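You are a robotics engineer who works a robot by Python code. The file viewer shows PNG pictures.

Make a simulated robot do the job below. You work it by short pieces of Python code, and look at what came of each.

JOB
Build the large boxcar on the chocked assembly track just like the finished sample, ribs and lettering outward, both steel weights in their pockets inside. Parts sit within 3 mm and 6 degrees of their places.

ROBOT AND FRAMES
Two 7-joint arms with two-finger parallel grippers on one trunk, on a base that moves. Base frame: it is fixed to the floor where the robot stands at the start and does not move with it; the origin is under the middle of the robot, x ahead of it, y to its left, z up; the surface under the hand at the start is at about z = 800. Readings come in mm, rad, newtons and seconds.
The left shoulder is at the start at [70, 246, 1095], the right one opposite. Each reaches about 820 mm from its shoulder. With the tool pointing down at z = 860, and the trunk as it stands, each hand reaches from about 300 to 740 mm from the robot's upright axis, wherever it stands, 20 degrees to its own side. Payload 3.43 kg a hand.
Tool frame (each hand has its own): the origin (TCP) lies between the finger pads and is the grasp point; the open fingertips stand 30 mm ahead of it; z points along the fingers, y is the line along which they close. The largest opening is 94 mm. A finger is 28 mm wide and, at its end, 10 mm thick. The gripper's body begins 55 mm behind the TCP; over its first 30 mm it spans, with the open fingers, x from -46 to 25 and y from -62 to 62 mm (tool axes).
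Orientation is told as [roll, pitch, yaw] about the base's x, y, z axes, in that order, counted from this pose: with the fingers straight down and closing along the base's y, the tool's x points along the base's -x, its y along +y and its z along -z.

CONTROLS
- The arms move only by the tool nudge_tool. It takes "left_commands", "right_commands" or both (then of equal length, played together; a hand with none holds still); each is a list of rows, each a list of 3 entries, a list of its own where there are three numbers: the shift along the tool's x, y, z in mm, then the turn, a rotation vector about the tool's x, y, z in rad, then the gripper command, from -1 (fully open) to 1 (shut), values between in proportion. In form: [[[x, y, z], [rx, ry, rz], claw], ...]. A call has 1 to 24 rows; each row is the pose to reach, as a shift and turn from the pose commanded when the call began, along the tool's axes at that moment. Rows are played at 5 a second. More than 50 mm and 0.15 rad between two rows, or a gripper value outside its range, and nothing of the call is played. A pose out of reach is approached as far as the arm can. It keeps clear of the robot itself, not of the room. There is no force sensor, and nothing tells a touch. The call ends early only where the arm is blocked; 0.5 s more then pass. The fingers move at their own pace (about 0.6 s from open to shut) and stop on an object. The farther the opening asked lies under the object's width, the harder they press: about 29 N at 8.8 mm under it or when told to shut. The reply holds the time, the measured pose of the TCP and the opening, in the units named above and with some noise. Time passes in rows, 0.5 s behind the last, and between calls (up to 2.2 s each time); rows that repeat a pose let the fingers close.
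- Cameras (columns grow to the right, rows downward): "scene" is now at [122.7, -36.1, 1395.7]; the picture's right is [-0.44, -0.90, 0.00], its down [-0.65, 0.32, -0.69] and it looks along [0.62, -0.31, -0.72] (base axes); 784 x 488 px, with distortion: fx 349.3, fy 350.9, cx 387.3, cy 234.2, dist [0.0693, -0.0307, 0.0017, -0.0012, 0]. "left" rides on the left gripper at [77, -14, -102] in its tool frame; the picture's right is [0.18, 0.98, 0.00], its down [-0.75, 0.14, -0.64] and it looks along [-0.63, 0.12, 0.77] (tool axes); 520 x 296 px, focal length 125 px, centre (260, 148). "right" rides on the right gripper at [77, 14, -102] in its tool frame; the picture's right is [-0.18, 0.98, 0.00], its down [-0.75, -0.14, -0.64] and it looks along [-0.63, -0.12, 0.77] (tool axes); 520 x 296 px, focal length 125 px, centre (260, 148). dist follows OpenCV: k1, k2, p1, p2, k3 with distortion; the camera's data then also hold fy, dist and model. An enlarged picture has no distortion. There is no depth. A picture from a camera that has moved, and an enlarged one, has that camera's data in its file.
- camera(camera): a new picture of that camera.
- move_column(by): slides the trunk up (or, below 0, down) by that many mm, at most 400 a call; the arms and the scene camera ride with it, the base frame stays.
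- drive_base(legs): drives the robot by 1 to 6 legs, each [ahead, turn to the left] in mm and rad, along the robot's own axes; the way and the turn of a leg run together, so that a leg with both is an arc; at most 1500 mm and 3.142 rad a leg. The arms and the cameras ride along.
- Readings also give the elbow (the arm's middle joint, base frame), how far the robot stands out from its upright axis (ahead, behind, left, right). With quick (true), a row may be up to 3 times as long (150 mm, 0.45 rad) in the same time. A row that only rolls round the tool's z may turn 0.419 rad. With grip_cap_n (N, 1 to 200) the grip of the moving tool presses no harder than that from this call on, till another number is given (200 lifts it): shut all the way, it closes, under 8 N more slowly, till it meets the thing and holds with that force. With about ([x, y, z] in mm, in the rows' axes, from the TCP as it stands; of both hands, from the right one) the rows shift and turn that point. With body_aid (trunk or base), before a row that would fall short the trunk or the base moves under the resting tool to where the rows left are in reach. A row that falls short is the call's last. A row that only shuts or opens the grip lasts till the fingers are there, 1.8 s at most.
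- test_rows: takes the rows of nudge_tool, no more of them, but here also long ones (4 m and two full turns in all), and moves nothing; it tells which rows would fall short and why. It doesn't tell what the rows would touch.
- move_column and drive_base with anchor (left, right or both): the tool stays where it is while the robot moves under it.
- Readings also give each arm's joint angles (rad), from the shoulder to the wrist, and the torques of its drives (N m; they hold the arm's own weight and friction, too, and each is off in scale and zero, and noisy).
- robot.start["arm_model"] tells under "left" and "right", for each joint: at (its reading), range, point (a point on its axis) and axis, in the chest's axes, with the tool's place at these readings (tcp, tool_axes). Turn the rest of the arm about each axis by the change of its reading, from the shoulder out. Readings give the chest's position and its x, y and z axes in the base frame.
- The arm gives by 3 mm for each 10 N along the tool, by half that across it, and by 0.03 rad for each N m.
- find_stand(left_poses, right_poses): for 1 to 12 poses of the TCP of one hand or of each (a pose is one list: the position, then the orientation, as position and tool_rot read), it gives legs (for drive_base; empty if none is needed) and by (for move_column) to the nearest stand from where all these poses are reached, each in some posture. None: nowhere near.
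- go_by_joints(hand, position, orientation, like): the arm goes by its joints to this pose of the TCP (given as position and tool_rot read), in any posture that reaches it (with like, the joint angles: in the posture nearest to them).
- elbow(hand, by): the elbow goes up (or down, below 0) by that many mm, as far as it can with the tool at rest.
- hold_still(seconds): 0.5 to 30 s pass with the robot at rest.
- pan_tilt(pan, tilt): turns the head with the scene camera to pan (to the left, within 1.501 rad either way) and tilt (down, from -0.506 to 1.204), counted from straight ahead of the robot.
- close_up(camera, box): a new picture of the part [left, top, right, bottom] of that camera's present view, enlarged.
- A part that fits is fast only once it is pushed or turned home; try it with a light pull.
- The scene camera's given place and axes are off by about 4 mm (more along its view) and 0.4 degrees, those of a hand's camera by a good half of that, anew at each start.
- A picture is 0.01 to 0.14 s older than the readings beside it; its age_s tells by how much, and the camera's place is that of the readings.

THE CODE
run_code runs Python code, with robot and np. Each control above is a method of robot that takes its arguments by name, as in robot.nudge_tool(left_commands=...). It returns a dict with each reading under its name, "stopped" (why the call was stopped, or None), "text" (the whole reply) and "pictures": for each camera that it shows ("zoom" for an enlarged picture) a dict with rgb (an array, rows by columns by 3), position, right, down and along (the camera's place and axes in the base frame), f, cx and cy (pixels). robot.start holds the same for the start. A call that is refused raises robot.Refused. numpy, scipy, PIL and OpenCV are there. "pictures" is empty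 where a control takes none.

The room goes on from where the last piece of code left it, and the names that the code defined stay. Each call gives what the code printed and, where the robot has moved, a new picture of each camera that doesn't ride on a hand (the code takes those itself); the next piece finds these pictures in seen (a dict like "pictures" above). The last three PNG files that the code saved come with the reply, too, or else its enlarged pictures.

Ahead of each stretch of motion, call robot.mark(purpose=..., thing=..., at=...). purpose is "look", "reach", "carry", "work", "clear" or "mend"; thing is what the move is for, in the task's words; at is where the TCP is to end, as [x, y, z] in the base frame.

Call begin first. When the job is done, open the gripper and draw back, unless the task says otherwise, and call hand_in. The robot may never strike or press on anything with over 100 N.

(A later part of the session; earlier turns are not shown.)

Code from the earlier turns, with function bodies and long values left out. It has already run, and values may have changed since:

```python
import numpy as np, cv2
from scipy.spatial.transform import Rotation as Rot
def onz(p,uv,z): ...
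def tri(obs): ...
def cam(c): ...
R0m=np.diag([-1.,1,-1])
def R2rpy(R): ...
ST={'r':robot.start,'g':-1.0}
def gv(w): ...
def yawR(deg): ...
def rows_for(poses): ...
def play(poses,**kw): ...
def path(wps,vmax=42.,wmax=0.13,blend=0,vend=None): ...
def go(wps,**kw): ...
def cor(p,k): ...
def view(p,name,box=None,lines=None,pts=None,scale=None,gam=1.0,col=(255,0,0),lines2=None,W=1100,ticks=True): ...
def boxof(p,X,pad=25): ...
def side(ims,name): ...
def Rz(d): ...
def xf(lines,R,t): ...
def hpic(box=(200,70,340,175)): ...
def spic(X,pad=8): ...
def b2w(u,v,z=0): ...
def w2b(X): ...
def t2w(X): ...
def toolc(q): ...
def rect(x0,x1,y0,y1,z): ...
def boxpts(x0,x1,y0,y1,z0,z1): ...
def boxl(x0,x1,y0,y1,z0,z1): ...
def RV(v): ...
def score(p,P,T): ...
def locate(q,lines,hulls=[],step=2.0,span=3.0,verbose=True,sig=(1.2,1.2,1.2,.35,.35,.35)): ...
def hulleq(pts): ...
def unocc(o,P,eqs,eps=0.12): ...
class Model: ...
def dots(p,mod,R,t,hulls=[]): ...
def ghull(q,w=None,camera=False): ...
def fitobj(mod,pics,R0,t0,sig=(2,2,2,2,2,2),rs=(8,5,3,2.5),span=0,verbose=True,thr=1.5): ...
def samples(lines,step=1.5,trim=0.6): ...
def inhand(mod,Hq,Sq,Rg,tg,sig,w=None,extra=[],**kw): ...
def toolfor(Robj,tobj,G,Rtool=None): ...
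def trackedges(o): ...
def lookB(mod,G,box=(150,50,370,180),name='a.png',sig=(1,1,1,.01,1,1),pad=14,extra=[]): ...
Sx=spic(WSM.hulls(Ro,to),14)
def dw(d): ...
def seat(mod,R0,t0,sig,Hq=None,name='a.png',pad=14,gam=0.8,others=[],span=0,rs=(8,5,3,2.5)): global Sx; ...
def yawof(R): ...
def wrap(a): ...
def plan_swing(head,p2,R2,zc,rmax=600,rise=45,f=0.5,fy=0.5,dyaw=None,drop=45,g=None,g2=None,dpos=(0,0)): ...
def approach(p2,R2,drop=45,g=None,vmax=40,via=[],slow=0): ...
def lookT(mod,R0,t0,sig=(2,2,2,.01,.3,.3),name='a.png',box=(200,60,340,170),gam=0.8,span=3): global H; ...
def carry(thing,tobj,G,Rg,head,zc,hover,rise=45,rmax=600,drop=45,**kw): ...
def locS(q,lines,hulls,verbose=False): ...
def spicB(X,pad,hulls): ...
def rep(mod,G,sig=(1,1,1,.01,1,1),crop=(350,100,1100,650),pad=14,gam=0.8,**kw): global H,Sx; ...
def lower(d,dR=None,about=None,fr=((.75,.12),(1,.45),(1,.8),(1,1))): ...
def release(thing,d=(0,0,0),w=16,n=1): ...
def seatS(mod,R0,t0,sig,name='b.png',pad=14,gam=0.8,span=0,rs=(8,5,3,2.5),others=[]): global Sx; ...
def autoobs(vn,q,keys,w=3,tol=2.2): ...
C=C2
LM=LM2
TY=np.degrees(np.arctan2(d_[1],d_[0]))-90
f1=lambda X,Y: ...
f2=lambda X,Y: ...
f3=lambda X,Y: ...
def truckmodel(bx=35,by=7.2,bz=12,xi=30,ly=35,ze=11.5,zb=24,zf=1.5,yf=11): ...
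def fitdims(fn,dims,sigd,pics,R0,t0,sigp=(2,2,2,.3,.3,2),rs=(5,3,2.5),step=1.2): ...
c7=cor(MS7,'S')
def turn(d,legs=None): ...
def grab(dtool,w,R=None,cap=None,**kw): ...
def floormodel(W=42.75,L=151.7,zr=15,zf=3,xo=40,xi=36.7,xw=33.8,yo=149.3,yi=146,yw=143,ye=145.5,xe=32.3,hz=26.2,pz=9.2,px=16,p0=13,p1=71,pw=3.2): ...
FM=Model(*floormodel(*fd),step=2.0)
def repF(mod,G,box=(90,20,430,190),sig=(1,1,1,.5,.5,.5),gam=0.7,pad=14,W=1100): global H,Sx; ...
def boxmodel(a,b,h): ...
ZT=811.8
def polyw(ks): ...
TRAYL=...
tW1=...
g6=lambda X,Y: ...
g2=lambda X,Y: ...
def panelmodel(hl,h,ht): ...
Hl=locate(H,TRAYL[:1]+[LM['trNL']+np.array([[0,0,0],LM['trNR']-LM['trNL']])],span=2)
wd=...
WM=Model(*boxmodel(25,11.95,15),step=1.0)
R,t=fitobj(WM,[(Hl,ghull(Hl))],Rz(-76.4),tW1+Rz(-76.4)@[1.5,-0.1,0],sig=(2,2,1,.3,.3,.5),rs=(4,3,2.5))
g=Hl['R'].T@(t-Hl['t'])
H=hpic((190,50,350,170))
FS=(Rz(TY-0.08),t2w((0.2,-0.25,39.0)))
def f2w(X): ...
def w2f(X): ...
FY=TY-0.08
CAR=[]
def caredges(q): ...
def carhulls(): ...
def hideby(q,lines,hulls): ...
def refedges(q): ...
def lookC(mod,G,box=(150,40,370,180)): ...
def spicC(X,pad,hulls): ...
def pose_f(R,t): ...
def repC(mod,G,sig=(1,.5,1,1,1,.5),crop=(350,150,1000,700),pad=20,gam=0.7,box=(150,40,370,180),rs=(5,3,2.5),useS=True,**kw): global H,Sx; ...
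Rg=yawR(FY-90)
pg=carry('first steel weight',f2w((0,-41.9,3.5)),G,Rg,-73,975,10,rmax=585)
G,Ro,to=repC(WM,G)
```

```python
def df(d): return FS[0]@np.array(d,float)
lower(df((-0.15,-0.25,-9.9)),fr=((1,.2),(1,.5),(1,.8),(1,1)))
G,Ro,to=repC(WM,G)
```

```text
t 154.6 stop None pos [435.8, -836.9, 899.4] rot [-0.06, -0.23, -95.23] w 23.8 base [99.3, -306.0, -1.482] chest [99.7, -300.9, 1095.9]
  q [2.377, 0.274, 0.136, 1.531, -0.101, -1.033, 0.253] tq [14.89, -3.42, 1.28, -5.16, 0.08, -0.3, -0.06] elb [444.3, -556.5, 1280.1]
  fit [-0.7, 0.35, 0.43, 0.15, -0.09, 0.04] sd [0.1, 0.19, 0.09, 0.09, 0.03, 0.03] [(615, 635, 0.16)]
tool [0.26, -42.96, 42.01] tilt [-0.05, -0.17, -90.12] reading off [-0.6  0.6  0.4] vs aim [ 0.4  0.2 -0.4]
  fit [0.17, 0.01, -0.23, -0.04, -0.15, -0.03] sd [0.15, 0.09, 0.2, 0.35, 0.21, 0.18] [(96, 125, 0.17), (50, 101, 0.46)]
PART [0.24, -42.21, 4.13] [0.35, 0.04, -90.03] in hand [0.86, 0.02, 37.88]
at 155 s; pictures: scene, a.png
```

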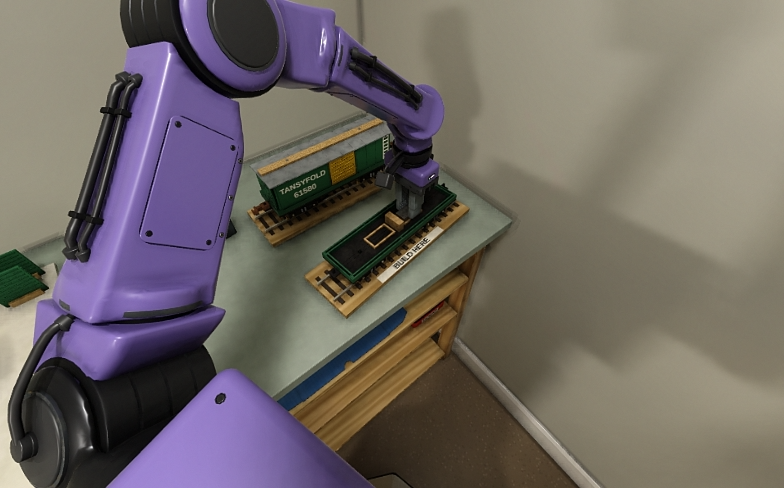

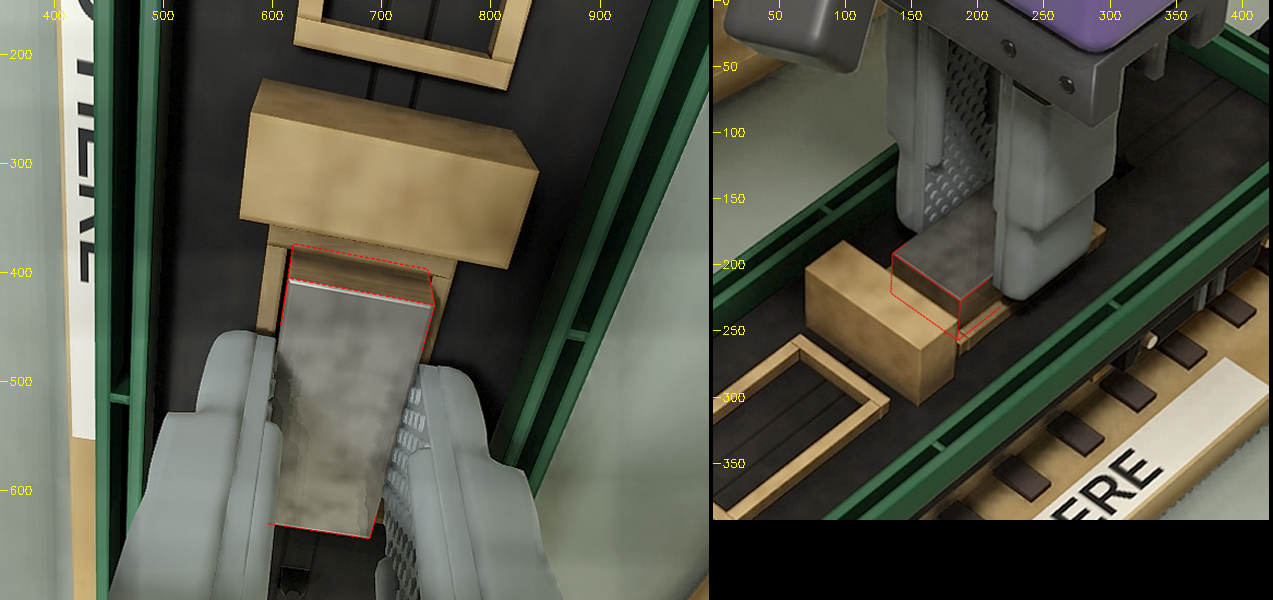

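```python
cc=np.array([724,-2,818.])
ims=[view(C[k],None,boxof(C[k],[cc+boxpts(-14,14,-24,24,-7,7)],2),W=560,gam=0.6) for k in ['MS2','MS5','ML1']]
side(ims,'a.png')
for k in ['MS2','MS5','ML1']: print(boxof(C[k],[cc+boxpts(-14,14,-24,24,-7,7)],2).astype(int))
print([i.shape for i in ims])
side([view(c7,None,(55,410,215,540),W=600,gam=0.5),view(C['MS3'],None,(140,590,280,700),W=600,gam=0.5),view(C['MS4'],None,(760,160,830,240),W=500,gam=0.5)],'b.png')
```

```text
[571 590 731 712]
[617 567 766 684]
[786 906 919 988]
[(427, 560, 3), (440, 560, 3), (345, 560, 3)]
at 155 s; pictures: a.png, b.png
```

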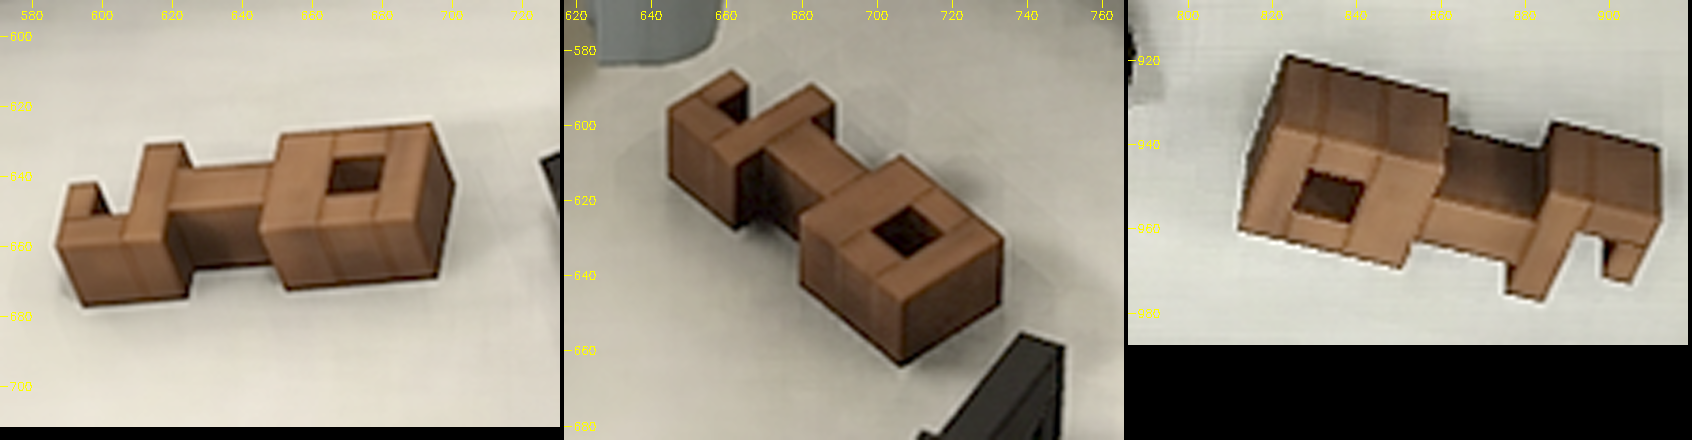

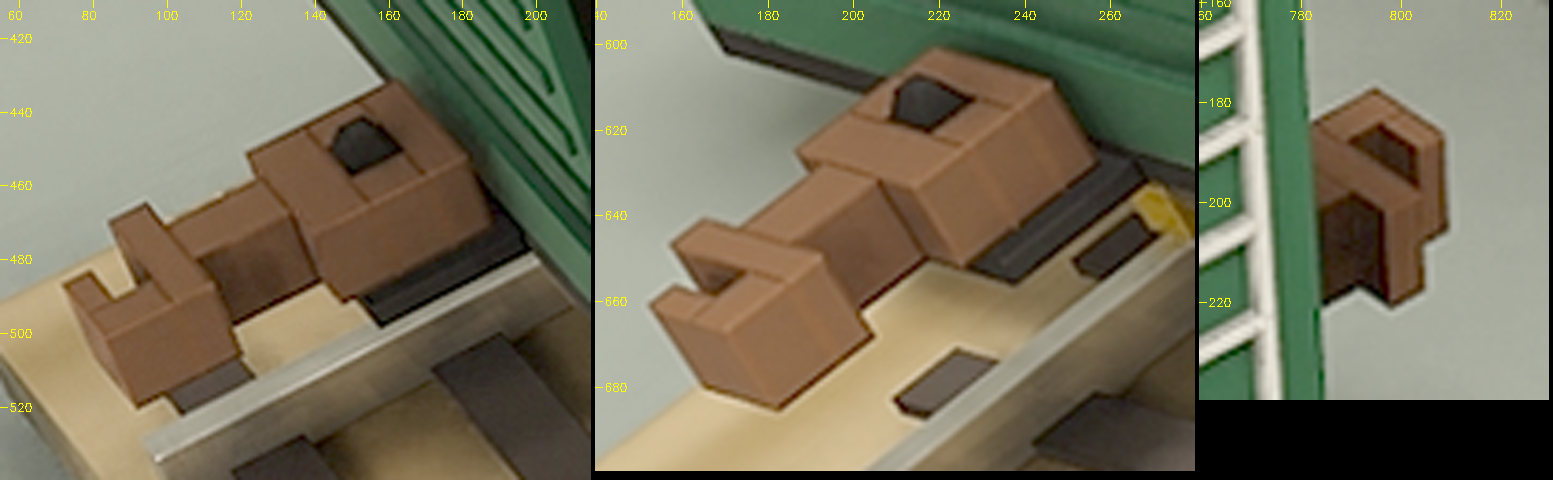

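```python
h1=lambda X,Y:(571+(X+.5)/3.5-.5,590+(Y+.5)/3.5-.5); h2=lambda X,Y:(617+(X-564+.5)/3.758-.5,567+(Y+.5)/3.758-.5); h3=lambda X,Y:(786+(X-1128+.5)/4.21-.5,906+(Y+.5)/4.21-.5)
D=dict(FL=((280,135),(901,155),(1403,268)),FR=((431,123),(1004,238),(1238,229)),NR=((412,219),(904,300),(1275,127)),NL=((261,230),(799,214),(1443,166)),
 kNL=((56,243),(667,108),(1661,217)),kNR=((161,236),(735,166),(1549,191)),bFR=((183,143),(836,101),(1505,292)),bFL=((145,145),(815,83),(1545,301)),hkL=((68,185),(730,70),(1633,283)),hkR=((97,183),(747,86),(1602,276)),
 hFL=((333,159),(908,205),(1353,223)),hFR=((385,156),(942,234),(1292,209)),hNR=((379,192),(907,257),(1308,168)),hNL=((326,195),(872,229),(1368,181)),shN=((167,211),(763,147),(1541,219)),shF=((173,167),(808,122),(1524,264)),bot=((437,278),(902,366),(1287,55)))
Q={k:tri([(C['MS2'],h1(*a)),(C['MS5'],h2(*b)),(C['ML1'],h3(*c_))])[0] for k,(a,b,c_) in D.items()}
o=np.mean([Q[k] for k in ['hFL','hFR','hNR','hNL']],axis=0); o[2]=ZT; d_=Q['kNL']-Q['NR']; a=np.degrees(np.arctan2(d_[1],d_[0])); print(o,a)
for k in Q: print(k,(Q[k]-o)@Rz(a))
```

```text
[721.8 -10.1 811.8] 70.48083653569462
FL [ 8.9 -7.2 10.1]
FR [-6.9 -7.  10.2]
NR [-6.8  6.6 10.1]
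NL [ 8.7  7.  10.7]
kNL [29.7  6.6 10.5]
kNR [18.9  6.7 10.4]
bFR [19.  -7.2 10.4]
bFL [23.2 -8.   9.5]
hkL [30.1 -2.3 10.2]
hkR [26.9 -1.9 10.6]
hFL [ 2.8 -2.7 10.4]
hFR [-3.  -2.1 11. ]
hNR [-2.7  2.6 10.3]
hNL [2.9 2.2 9.9]
shN [19.4  2.5  9.8]
shF [19.7 -4.1  9.3]
bot [-6.6  6.5  0.3]
at 155 s; pictures: none, as the robot has not moved
```

```python
def couplermodel(x0=7,x1=9,w=7,h=10.3,hh=2.8,xs=19.2,ws=3.3,hs=9.5,xb=23,xe=30,yk=2.5,xh=26.8,yh=2.1):
    ln=boxl(-x0,x1,-w,w,0,h)+[rect(-hh,hh,-hh,hh,h)]+[[(x1,s*ws,z),(xs,s*ws,z)] for s in (-1,1) for z in (0,hs)]
    pr=[(xs,-w),(xs,w),(xe,w),(xe,-yh),(xh,-yh),(xh,yk),(xb,yk),(xb,-w),(xs,-w)]
    for z in (0,h): ln+=[[(a[0],a[1],z),(b[0],b[1],z)] for a,b in zip(pr[:-1],pr[1:])]
    ln+=[[(x,y,0),(x,y,h)] for x,y in pr[:-1]]
    so=[boxpts(-x0,x1,-w,w,0,h),boxpts(x1,xs,-ws,ws,0,hs),boxpts(xs,xb,-w,w,0,h),boxpts(xs,xe,yk,w,0,h),boxpts(xh,xe,-yh,w,0,h)]
    return ln,so
RK,tK,kd=fitdims(couplermodel,[7,9,7,10.3,2.8,19.2,3.3,9.5,23,30,2.5,26.8,2.1],[.4]*13,[(C[k],[]) for k in ['MS2','MS5','ML1','MS6','MS9']],Rz(70.5),o,sigp=(1,1,.1,.1,.1,2),rs=(2.5,2),step=0.8)
KM=Model(*couplermodel(*kd),step=0.7); KY=np.degrees(Rot.from_matrix(RK).as_euler('xyz')[2]); print(tK,KY)
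release('first steel weight',w=32)
Rg=yawR(KY); pg=tK+Rz(KY)@[11,0,33]
w1,d=plan_swing(2,pg,Rg,965,rise=45,g=gv(26),rmax=590)
robot.mark(purpose='reach',thing='first coupler',at=pg.tolist())
go(w1,blend=0.8,wmax=0.14)
def seatC(mod,R0,t0,sig,name='b.png',pad=20,gam=0.7,rs=(5,3,2.5),useH=False,box=(150,20,370,190),occ=[]):
    global Sx,H
    if useH:
        H=hpic(box); H['w']=ST['r']['left_gripper_width']; H=locate(H,refedges(H),mod.hulls(R0,t0)+carhulls())
    else:
        H=cor(cam('left'),'L'); H['t'],H['R']=toolc(H)
    Sx=spicC(mod.hulls(R0,t0),pad,mod.hulls(R0,t0)+ghull(H,None,True))
    pics=[(Sx,ghull(H,None,True)+occ)]+([(H,ghull(H)+occ)] if useH else [])
    R,t=fitobj(mod,pics,R0,t0,sig=sig,rs=rs); print('SEAT',*pose_f(R,t))
    side([view(p,None,boxof(p,mod.hulls(R,t),40),dots(p,mod,R,t,h),W=600,gam=gam) for p,h in pics],name); return R,t
WT=Model([rect(-25,25,-11.95,11.95,15)],WM.solids,1.0)
R,t=seatC(WT,Rz(FY-90),f2w((0,-42,4)),(.4,.4,1.5,1,1,1)); CAR.append((WM,R,t))
```

```text
fit [0.12, -0.26, 0.22, -0.05, -0.02, -0.53, 6.9, 8.87, 7.04, 9.97, 2.85, 19.13, 3.08, 9.89, 22.97, 29.89, 2.9, 27.06, 1.95] sd [0.09, 0.07, 0.08, 0.1, 0.09, 0.16, 0.09, 0.11, 0.04, 0.08, 0.07, 0.1, 0.07, 0.11, 0.12, 0.11, 0.2, 0.14, 0.15] [(303, 323, 0.2), (300, 323, 0.14), (303, 326, 0.36), (302, 322, 0.17), (302, 322, 0.14)]
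[722.1 -10.1 812. ] 69.97207600067095
t 155.1 stop None pos [437.5, -834.3, 896.4] rot [0.06, -0.23, -95.23] w 32.2 base [99.3, -306.0, -1.482] chest [99.7, -301.1, 1095.9]
  q [2.375, 0.274, 0.136, 1.531, -0.103, -1.03, 0.253] tq [15.67, -3.06, 1.37, -4.98, 0.02, -0.21, -0.08] elb [442.6, -557.1, 1278.4]
robot frame: from [562.1 288.9 898.2] mid [502. 310. 965.] to [563.6 406.5 845. ] yaw -10 by 90 turn 74.9
t 157.4 stop None pos [453.7, -772.9, 964.6] rot [-0.34, -0.17, -49.96] w 26.8 base [99.3, -306.0, -1.482] chest [99.7, -301.0, 1095.7]
  q [2.693, 0.164, -0.072, 1.789, 0.136, -1.044, 0.848] tq [12.99, -3.83, -0.26, -5.69, 0.09, -0.3, -0.04] elb [412.8, -497.7, 1338.5]
  fit [-0.08, 0.08, 0.48, 0.53, -0.1, -0.26] sd [0.31, 0.26, 0.39, 0.4, 0.28, 0.28] [(144, 144, 0.11)]
SEAT [0.08, -41.92, 4.48] [0.53, -0.1, -90.26]
at 157 s; pictures: scene, b.png
```

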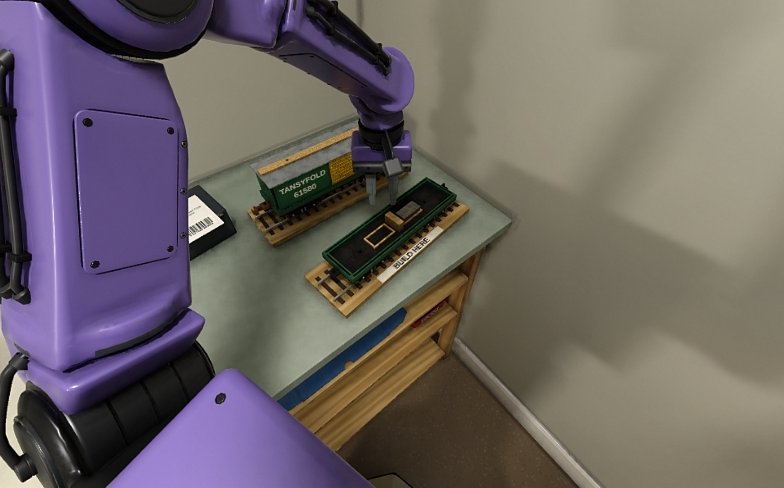

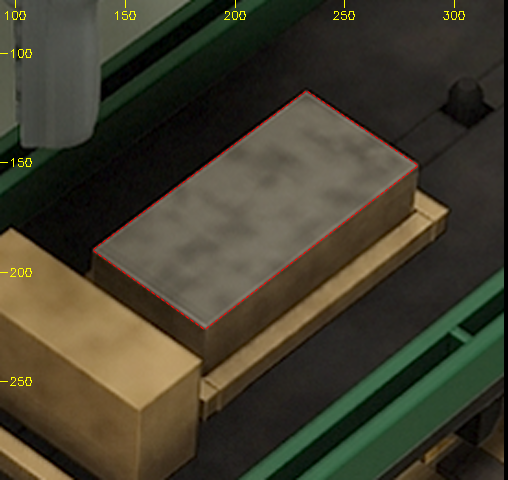

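```python
turn(d)
approach(pg+b2w(-1,0.5,1.0),Rg,g=gv(24),slow=3)
G=lookT(KM,Rz(KY),tK,sig=(2,2,1.2,.3,.3,.7),box=(100,20,350,190),gam=0.7)
view(H,'a.png',None,dots(H,KM,H['R']@G[0],H['t']+H['R']@G[1],ghull(H)),W=1200,gam=0.7);
```

```text
t 161.3 stop None pos [647.2, -83.0, 964.0] rot [-0.23, -0.23, 24.92] w 26.8 base [103.3, -302.7, -0.18] chest [99.9, -300.6, 1095.7]
  q [2.693, 0.162, -0.072, 1.789, 0.136, -1.044, 0.846] tq [12.44, -2.83, -0.12, -5.53, 0.03, -0.2, -0.09] elb [368.6, -50.5, 1339.9]
  bench u,v [ 160.7 -273. ] heading 2.08
  reading - aim [-1.1 -0.3 -1. ]
t 163.9 stop None pos [723.7, 0.9, 847.8] rot [-0.06, 0.23, 70.19] w 23.7 base [103.3, -302.7, -0.18] chest [99.7, -300.8, 1095.7]
  q [2.213, 0.211, -0.239, 1.372, 0.354, -0.97, 1.281] tq [16.04, -4.39, -1.39, -4.96, 0.01, -0.13, -0.12] elb [460.4, -46.9, 1240.6]
  fit [0.92, -0.82, -0.34, 0.18, 0.11, -0.01] sd [0.19, 0.05, 0.32, 0.24, 0.24, 0.12] [(293, 379, 0.3)]
part in tool [10.53, -1.32, 35.41] yaw off -0.01 tool vs aim [0.6 0.1 1. ] [-0.07, 0.25, 69.99]
at 164 s; pictures: scene, a.png
```

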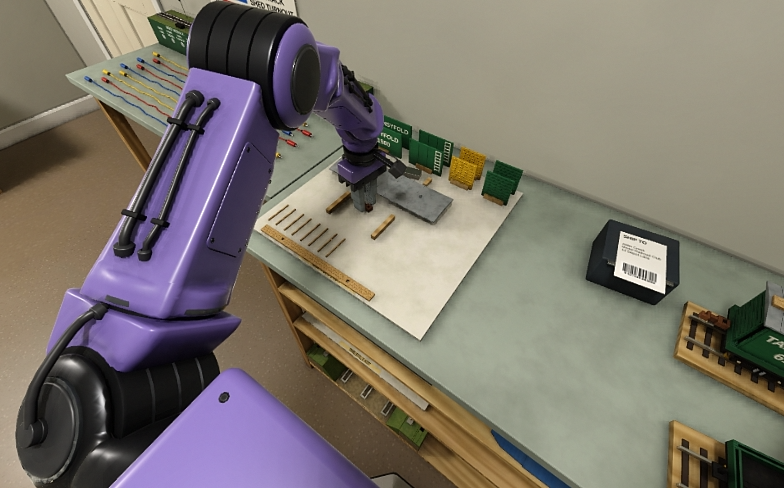

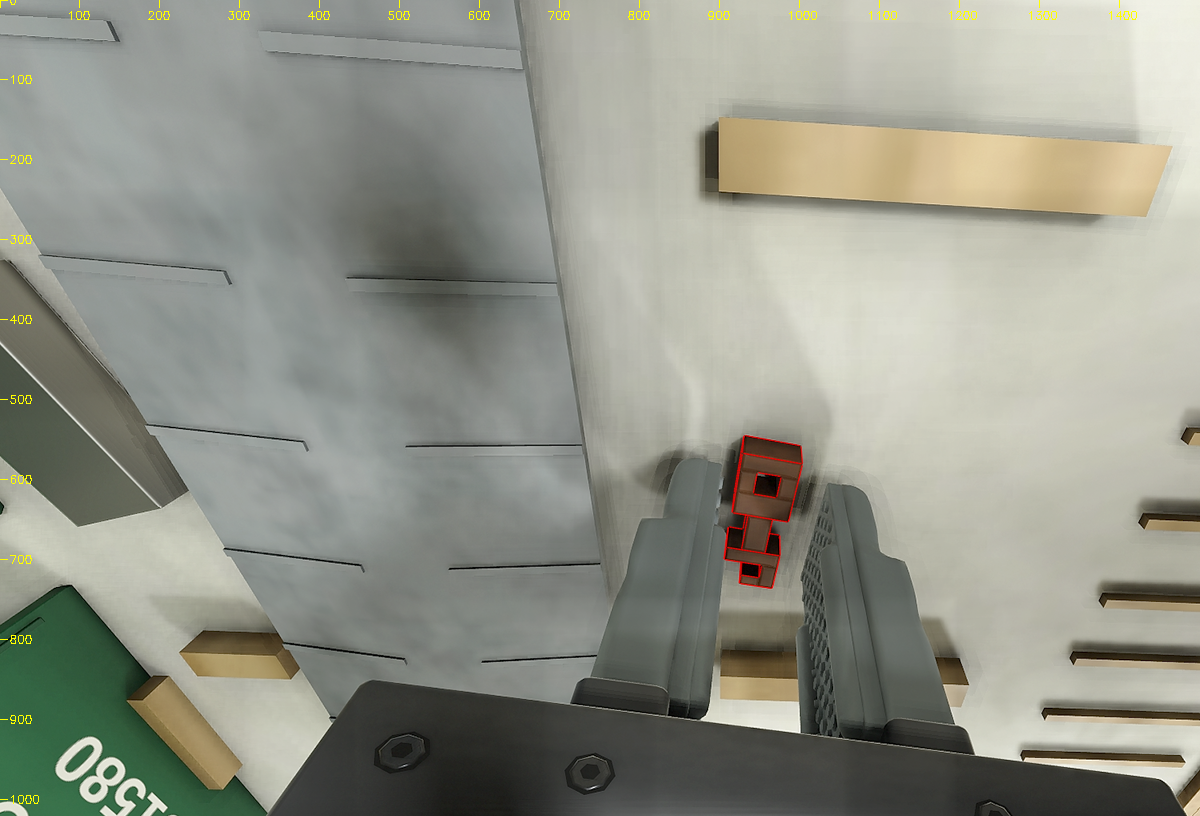

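```python
def grab(dtool,w,R=None,cap=None,n=1,**kw):
    p=ST['cp']+ST['cR']@np.array(dtool,float); R=ST['cR'] if R is None else R
    if cap: kw['grip_cap_n']=cap
    return play([(p,R,ST['g'])]*(n-1)+[(p,R,gv(w)),(p,R,1.0)],**kw)
grab((-0.3,-1.2,2.2),20,n=2)
H=hpic((220,70,306,140)); G=inhand(KM,H,None,R0m,(10.8,0,33.2),(2,.3,1.2,1,1,.7),span=1.5,rs=(5,3,2.5))
Rg=yawR(FY-90)
pg=np.array(f2w((0,-159.7,4)))-Rg@G[1]
w1,d=plan_swing(-87,pg,Rg,965,rise=45,rmax=590)
robot.mark(purpose='carry',thing='first coupler',at=pg.tolist())
go(w1,blend=0.8); turn(d)
ps=path([(pg+[0,0,55],Rg,None),(pg+[0,0,18],Rg,None)],blend=0.6)
print(robot.test_rows(left_commands=rows_for(ps))['text'], w2b(pg))
```

```text
t 165.0 stop None pos [724.5, 1.6, 842.5] rot [0.06, 0.23, 70.19] w 13.8 base [103.3, -302.7, -0.18] chest [99.8, -300.8, 1095.7]
  q [2.201, 0.213, -0.237, 1.361, 0.354, -0.97, 1.279] tq [16.47, -3.61, -1.61, -5.21, 0.04, -0.2, -0.08] elb [462.9, -48.8, 1237.2]
  fit [0.35, -0.08, 1.4, 0.08, 0.68, -0.21] sd [0.38, 0.11, 0.64, 0.65, 0.57, 0.35] [(73, 115, 0.4)]
  in hand [10.45, -0.08, 31.8] [0.08, 0.68, -0.21]
robot frame: from [564.3 406.2 843.8] mid [480.3 342.6 965. ] to [602.1 425.9 891.5] yaw 80 by -76 turn -89.1
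t 167.2 stop None pos [631.2, -45.2, 963.3] rot [-0.17, 0.0, 32.2] w 13.7 base [103.3, -302.7, -0.18] chest [99.7, -300.9, 1095.7]
  q [2.747, 0.169, -0.171, 1.854, 0.159, -1.014, 0.857] tq [12.43, -4.38, -0.58, -5.24, 0.12, -0.3, -0.08] elb [358.0, -42.6, 1344.9]
t 171.5 stop None pos [369.9, -826.7, 964.7] rot [-0.23, -0.11, -56.72] w 13.7 base [102.9, -302.6, -1.724] chest [100.0, -301.0, 1095.7]
  q [2.745, 0.173, -0.171, 1.85, 0.157, -1.018, 0.85] tq [12.06, -3.77, -0.25, -5.43, 0.07, -0.23, -0.08] elb [366.0, -548.7, 1346.9]
  bench u,v [ 160.9 -273.4] heading -86.41
  reading - aim [ 2.   0.1 -0.3]
every row is in reach [ 617.5 -852.2  891.5]
at 172 s; pictures: scene, 1011_zoom.png, 1012_zoom.png, 1013_zoom.png
```

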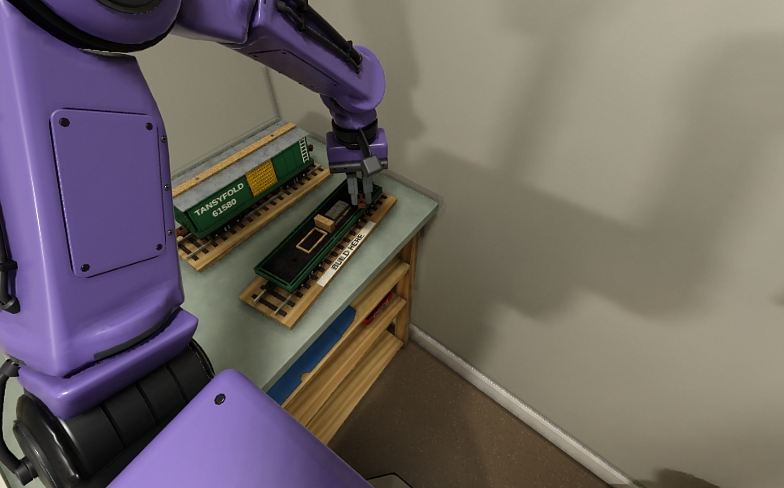

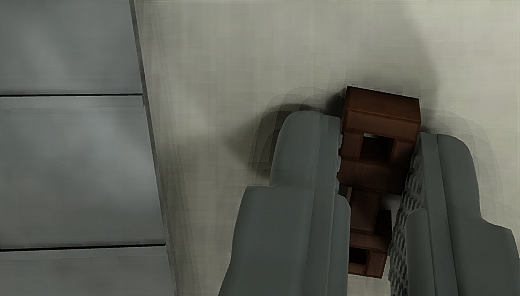

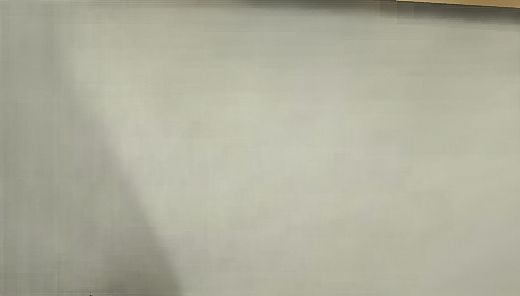

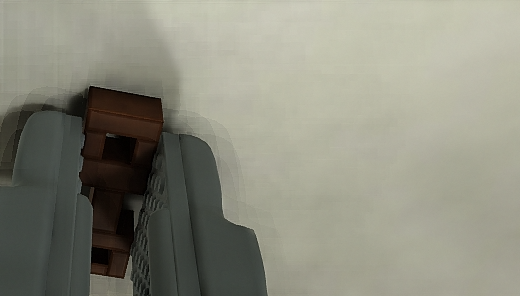

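```python
approach(pg+[0,0,19],Rg,drop=35,slow=3,vmax=35)
G,Ro,to=repC(KM,G,sig=(1,.3,1.5,1,1,.7),crop=(480,220,860,620),box=(150,20,370,170))
def pegl(s): return xf(boxl(-2.5,2.5,s*159.7-2.5,s*159.7+2.5,4,13.5)+[rect(-1.2,1.2,s*159.7-1.2,s*159.7+1.2,17.5),rect(-9,9,s*151.4,s*167,4)],*FS)
side([view(H,None,(540,330,800,560),pegl(-1),W=700,gam=0.5),view(Sx,None,boxof(Sx,pegl(-1),40),pegl(-1),W=600,gam=0.5)],'b.png')
```

```text
t 174.2 stop None pos [425.0, -962.5, 911.2] rot [0.29, -0.11, -94.77] w 13.7 base [102.9, -302.6, -1.724] chest [99.7, -301.1, 1095.7]
  q [2.208, 0.403, 0.033, 1.103, 0.054, -1.279, 0.253] tq [16.89, -5.1, 1.06, -6.14, 0.05, -0.24, -0.09] elb [411.9, -652.4, 1230.6]
  fit [-0.21, 1.7, -0.55, -0.13, -0.09, 0.06] sd [0.13, 0.3, 0.13, 0.11, 0.04, 0.03] [(500, 566, 0.23)]
tool [1.0, -169.9, 54.3] tilt [0.24, -0.15, -89.71] reading off [-0.1  1.5 -0.5] vs aim [ 0.9  0.3 -0.5]
  fit [0.07, 0.03, -0.65, -0.09, -1.24, 0.08] sd [0.17, 0.09, 0.29, 0.58, 0.35, 0.24] [(125, 149, 0.28), (28, 32, 0.27)]
PART [1.03, -159.6, 21.81] [0.23, -0.71, -89.83] in hand [10.39, -0.06, 32.46]
at 174 s; pictures: scene, a.png, b.png
```

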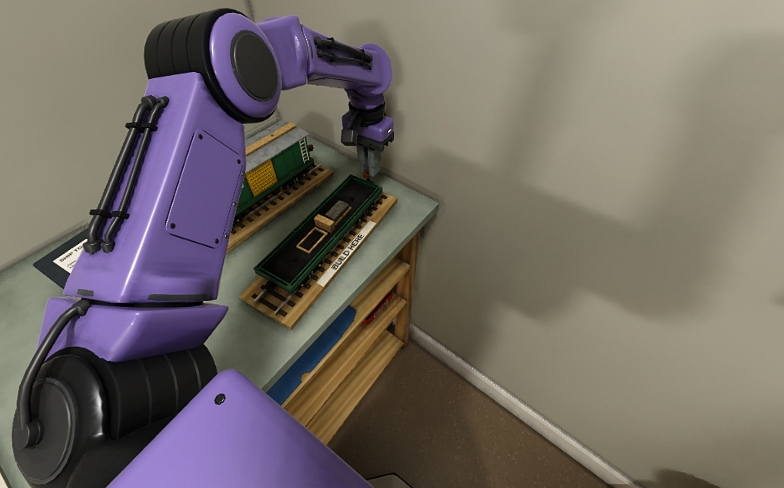

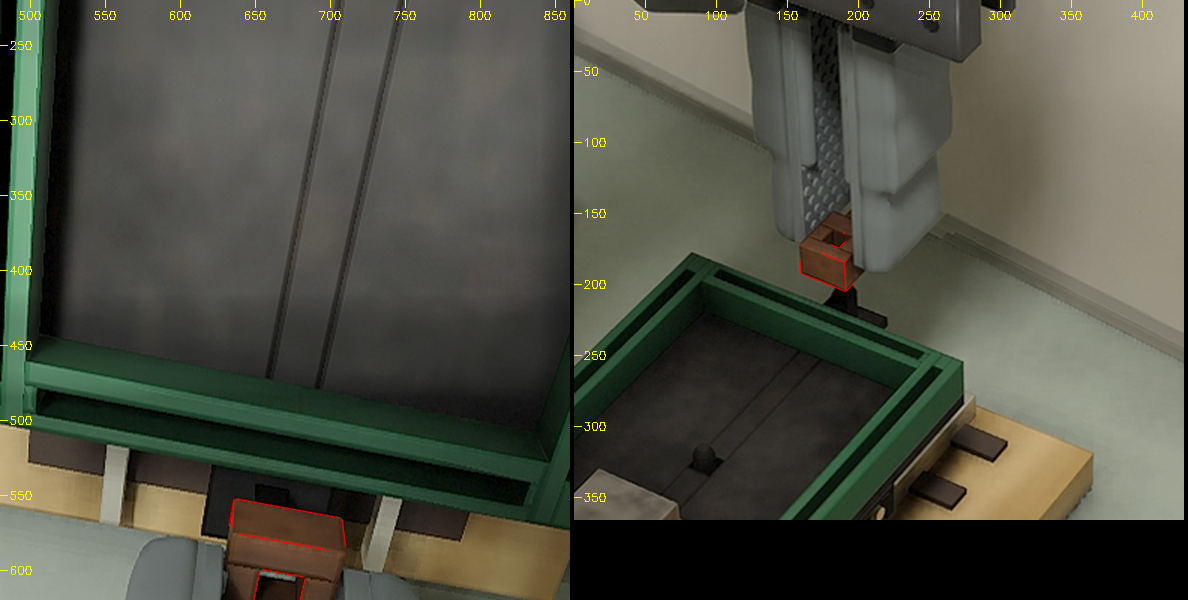

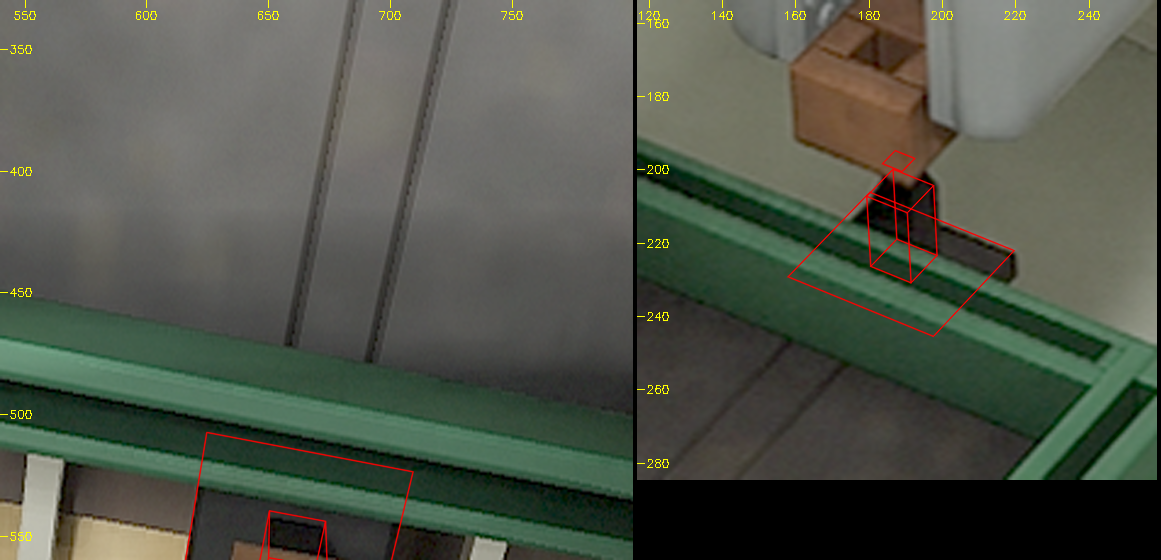

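```python
lower(df((-0.9,0.05,-17.5)),fr=((.9,.06),(1,.22),(1,.45),(1,.7),(1,.9),(1,1)))
G,Ro,to=repC(KM,G,sig=(1,.3,1.0,1,1,.7),crop=(520,460,820,740),box=(150,20,370,170))
```

```text
t 175.7 stop None pos [426.2, -962.1, 896.0] rot [0.4, -0.17, -94.77] w 13.7 base [102.9, -302.6, -1.724] chest [99.4, -300.2, 1095.7]
  q [2.182, 0.401, 0.035, 1.11, 0.045, -1.239, 0.241] tq [14.44, -4.65, 0.42, -3.92, 0.03, -0.14, -0.11] elb [407.7, -657.5, 1223.2]
  fit [-0.7, -1.48, 0.21, -0.14, -0.13, 0.18] sd [0.19, 0.52, 0.27, 0.21, 0.06, 0.06] [(184, 507, 0.5)]
tool [-0.55, -171.66, 40.14] tilt [0.42, -0.26, -89.68] reading off [-0.5 -1.7  0.2] vs aim [ 0.3 -1.6  2.8]
  fit [-0.54, -0.11, 0.83, -0.05, 0.38, 0.07] sd [0.28, 0.1, 0.47, 0.65, 0.37, 0.24] [(118, 151, 0.41), (10, 35, 0.53)]
PART [-0.54, -160.87, 8.46] [0.36, -0.44, -89.74] in hand [10.93, -0.16, 31.63]
at 176 s; pictures: scene, a.png
```

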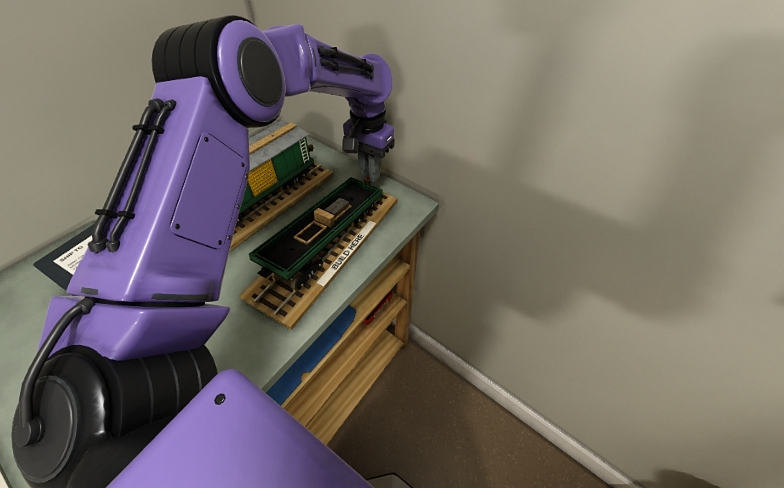

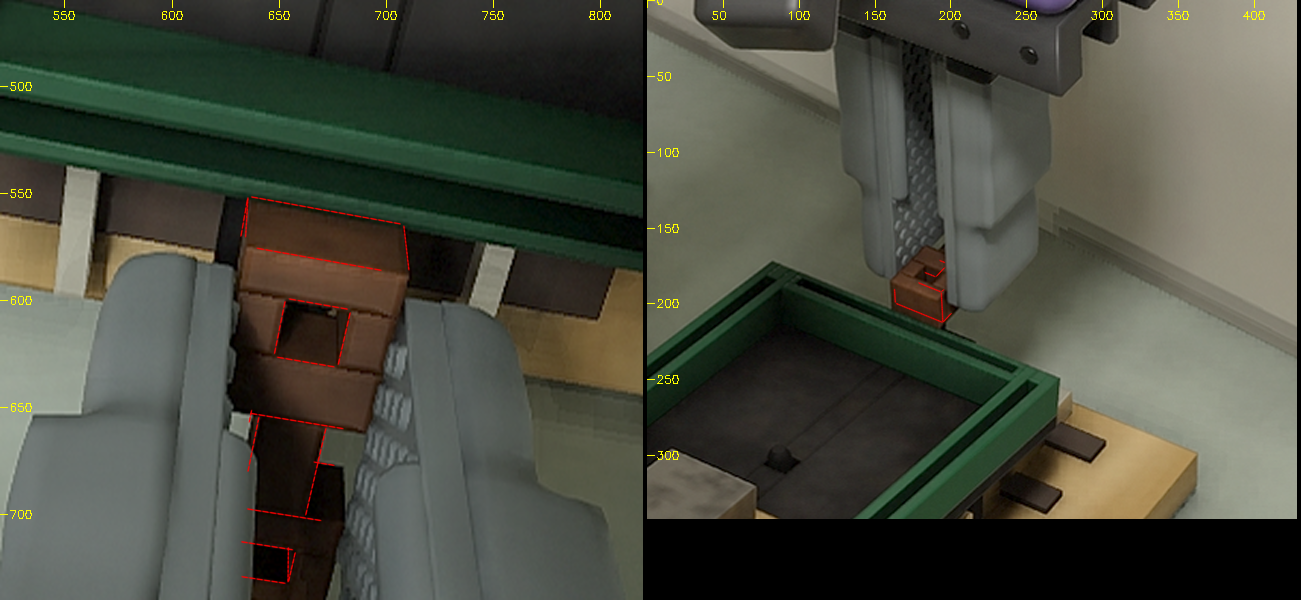

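```python
H=hpic((130,0,390,170)); H['w']=13.7
big=[f2w(boxpts(-46,46,-170,170,-15,45))]
Sx=spic(big,10); Sx=locS(Sx,hideby(Sx,trackedges(Sx['position']),big+[f2w(boxpts(-40,40,-135,135,-26,0))]),ghull(H,None,True),verbose=True)
best=[]
Pm,Tm=FM.P[FM.vis(Sx,*FS)],FM.T[FM.vis(Sx,*FS)]
for a in np.arange(2,10,0.25):
  for yw in np.arange(-2,2.1,0.5):
    for dy in (-2,-1,0,1,2):
        R=FS[0]@RV([a,0,yw]); t=f2w((0,-103+dy,0))-R@[0,-103,0]; best.append((score(Sx,Pm@R.T+t,Tm@R.T),a,yw,dy))
_,a,yw,dy=max(best); print(a,yw,dy)
R=FS[0]@RV([a,0,yw]); t=f2w((0,-103+dy,0))-R@[0,-103,0]
Rf,tf=fitobj(FM,[(Sx,ghull(H,None,True))],R,t,sig=(1,1,1,1,1,1),rs=(5,3,2.5)); print(*pose_f(Rf,tf))
for y in (-160,-95,95): print(y,w2f(tf+Rf@[0,y,0]))
view(Sx,'a.png',None,dots(Sx,FM,Rf,tf,ghull(H,None,True)),W=1000,gam=0.6)
view(H,'b.png',None,dots(H,FM,Rf,tf,ghull(H)),W=1100,gam=0.6);
```

```text
fit [0.11, 0.2, 0.05, -0.03, 0.05, -0.0] sd [0.4, 0.32, 0.37, 0.03, 0.04, 0.02] [(676, 720, 0.15)]
8.75 0.0 2
  fit [-0.6, 0.16, 0.77, -0.19, 0.01, -0.13] sd [0.21, 0.22, 0.25, 0.04, 0.05, 0.03] [(1934, 2058, 0.14)]
[-0.6, 0.84, 16.46] [8.56, 0.03, -0.13]
-160 [  -1.  -157.4   -7.4]
-95 [ -0.8 -93.1   2.3]
95 [-0.4 94.8 30.6]
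at 176 s; pictures: a.png, b.png
```

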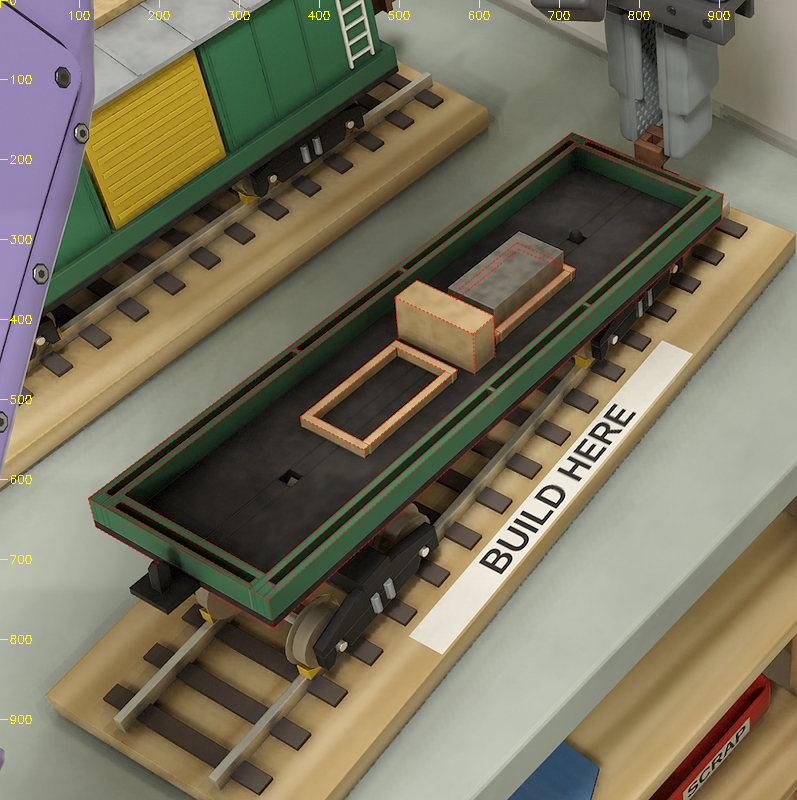

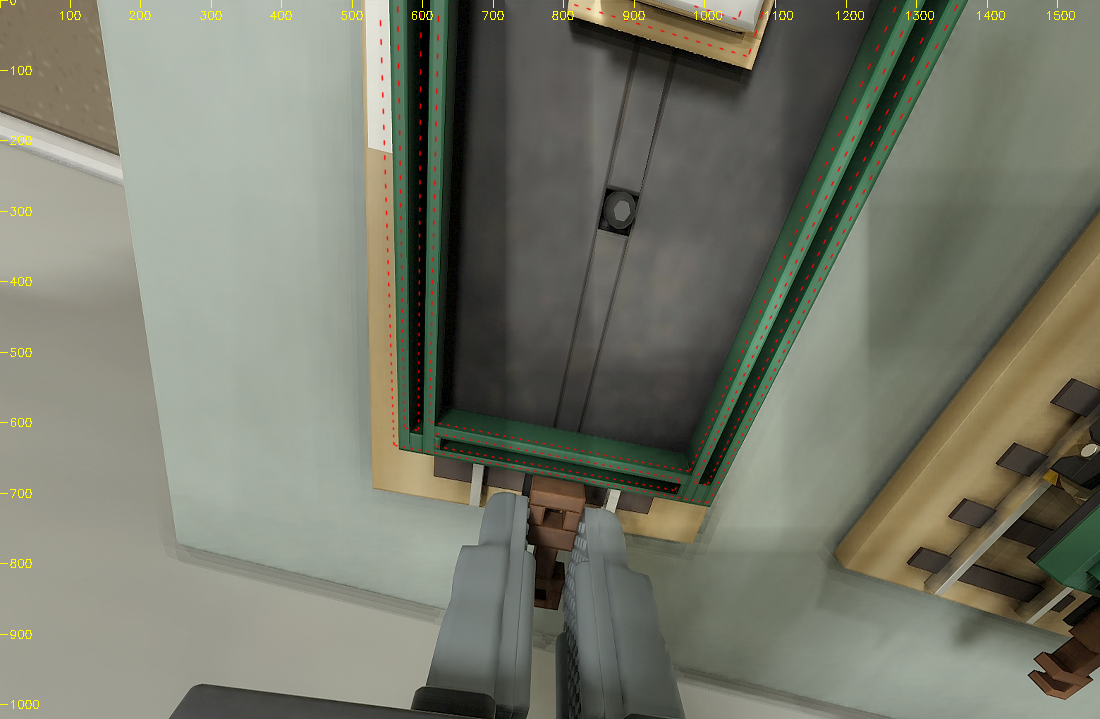

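```python
p0=ST['cp'].copy(); R=ST['cR']
robot.mark(purpose='mend',thing='car floor',at=(p0+[0,0,13.3]).tolist())
play([(p0+[0,0,z],R,1) for z in (1.5,3.5,5.5,7.2,8.6,9.8,11,12.2,13.3)])
Hq=cor(cam('left'),'L'); Hq['t'],Hq['R']=toolc(Hq)
Sx=spic(big,10); Sx=locS(Sx,hideby(Sx,trackedges(Sx['position']),big+[f2w(boxpts(-40,40,-135,135,-26,0))]),ghull(Hq,None,True),verbose=True)
Rf,tf=fitobj(FM,[(Sx,ghull(Hq,None,True))],*FS,sig=(1,1,.3,1,1,1),rs=(8,5,3,2.5)); print(*pose_f(Rf,tf))
view(Sx,'b.png',None,dots(Sx,FM,Rf,tf,ghull(Hq,None,True)),W=1000,gam=0.6)
G=(G[0],np.array([10.39,-0.06,32.4]))
G,Ro,to=repC(KM,G,sig=(1,.3,.7,1,1,.7),crop=(520,460,820,740),box=(150,20,370,170))
```

```text
t 177.9 stop None pos [425.4, -961.6, 904.5] rot [0.29, -0.11, -94.77] w 13.7 base [102.9, -302.6, -1.724] chest [100.2, -302.8, 1096.6]
  q [2.203, 0.401, 0.031, 1.112, 0.052, -1.265, 0.25] tq [16.94, -4.29, 0.96, -6.06, 0.05, -0.26, -0.1] elb [411.1, -654.5, 1232.0]
  fit [0.09, 0.34, 0.14, -0.03, 0.07, 0.01] sd [0.4, 0.32, 0.37, 0.03, 0.04, 0.02] [(672, 718, 0.15)]
  fit [0.01, 0.75, 0.57, -0.13, -0.08, -0.31] sd [0.15, 0.13, 0.21, 0.04, 0.05, 0.03] [(1943, 2064, 0.13)]
[0.01, 0.75, 0.57] [-0.13, -0.08, -0.31]
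  fit [0.52, 0.96, 0.36, -0.15, 0.17, 0.26] sd [0.13, 0.19, 0.09, 0.07, 0.05, 0.04] [(528, 561, 0.3)]
tool [0.63, -169.87, 49.79] tilt [0.04, -0.17, -89.55] reading off [0.2 0.7 0.4] vs aim [ 1.4  0.2 -0.8]
  fit [0.09, 0.02, -0.17, 0.05, -0.52, -0.06] sd [0.16, 0.08, 0.26, 0.57, 0.33, 0.23] [(127, 151, 0.31), (33, 36, 0.4)]
PART [0.54, -159.67, 17.19] [0.03, -0.87, -89.66] in hand [10.3, -0.04, 32.57]
at 178 s; pictures: scene, b.png, a.png
```

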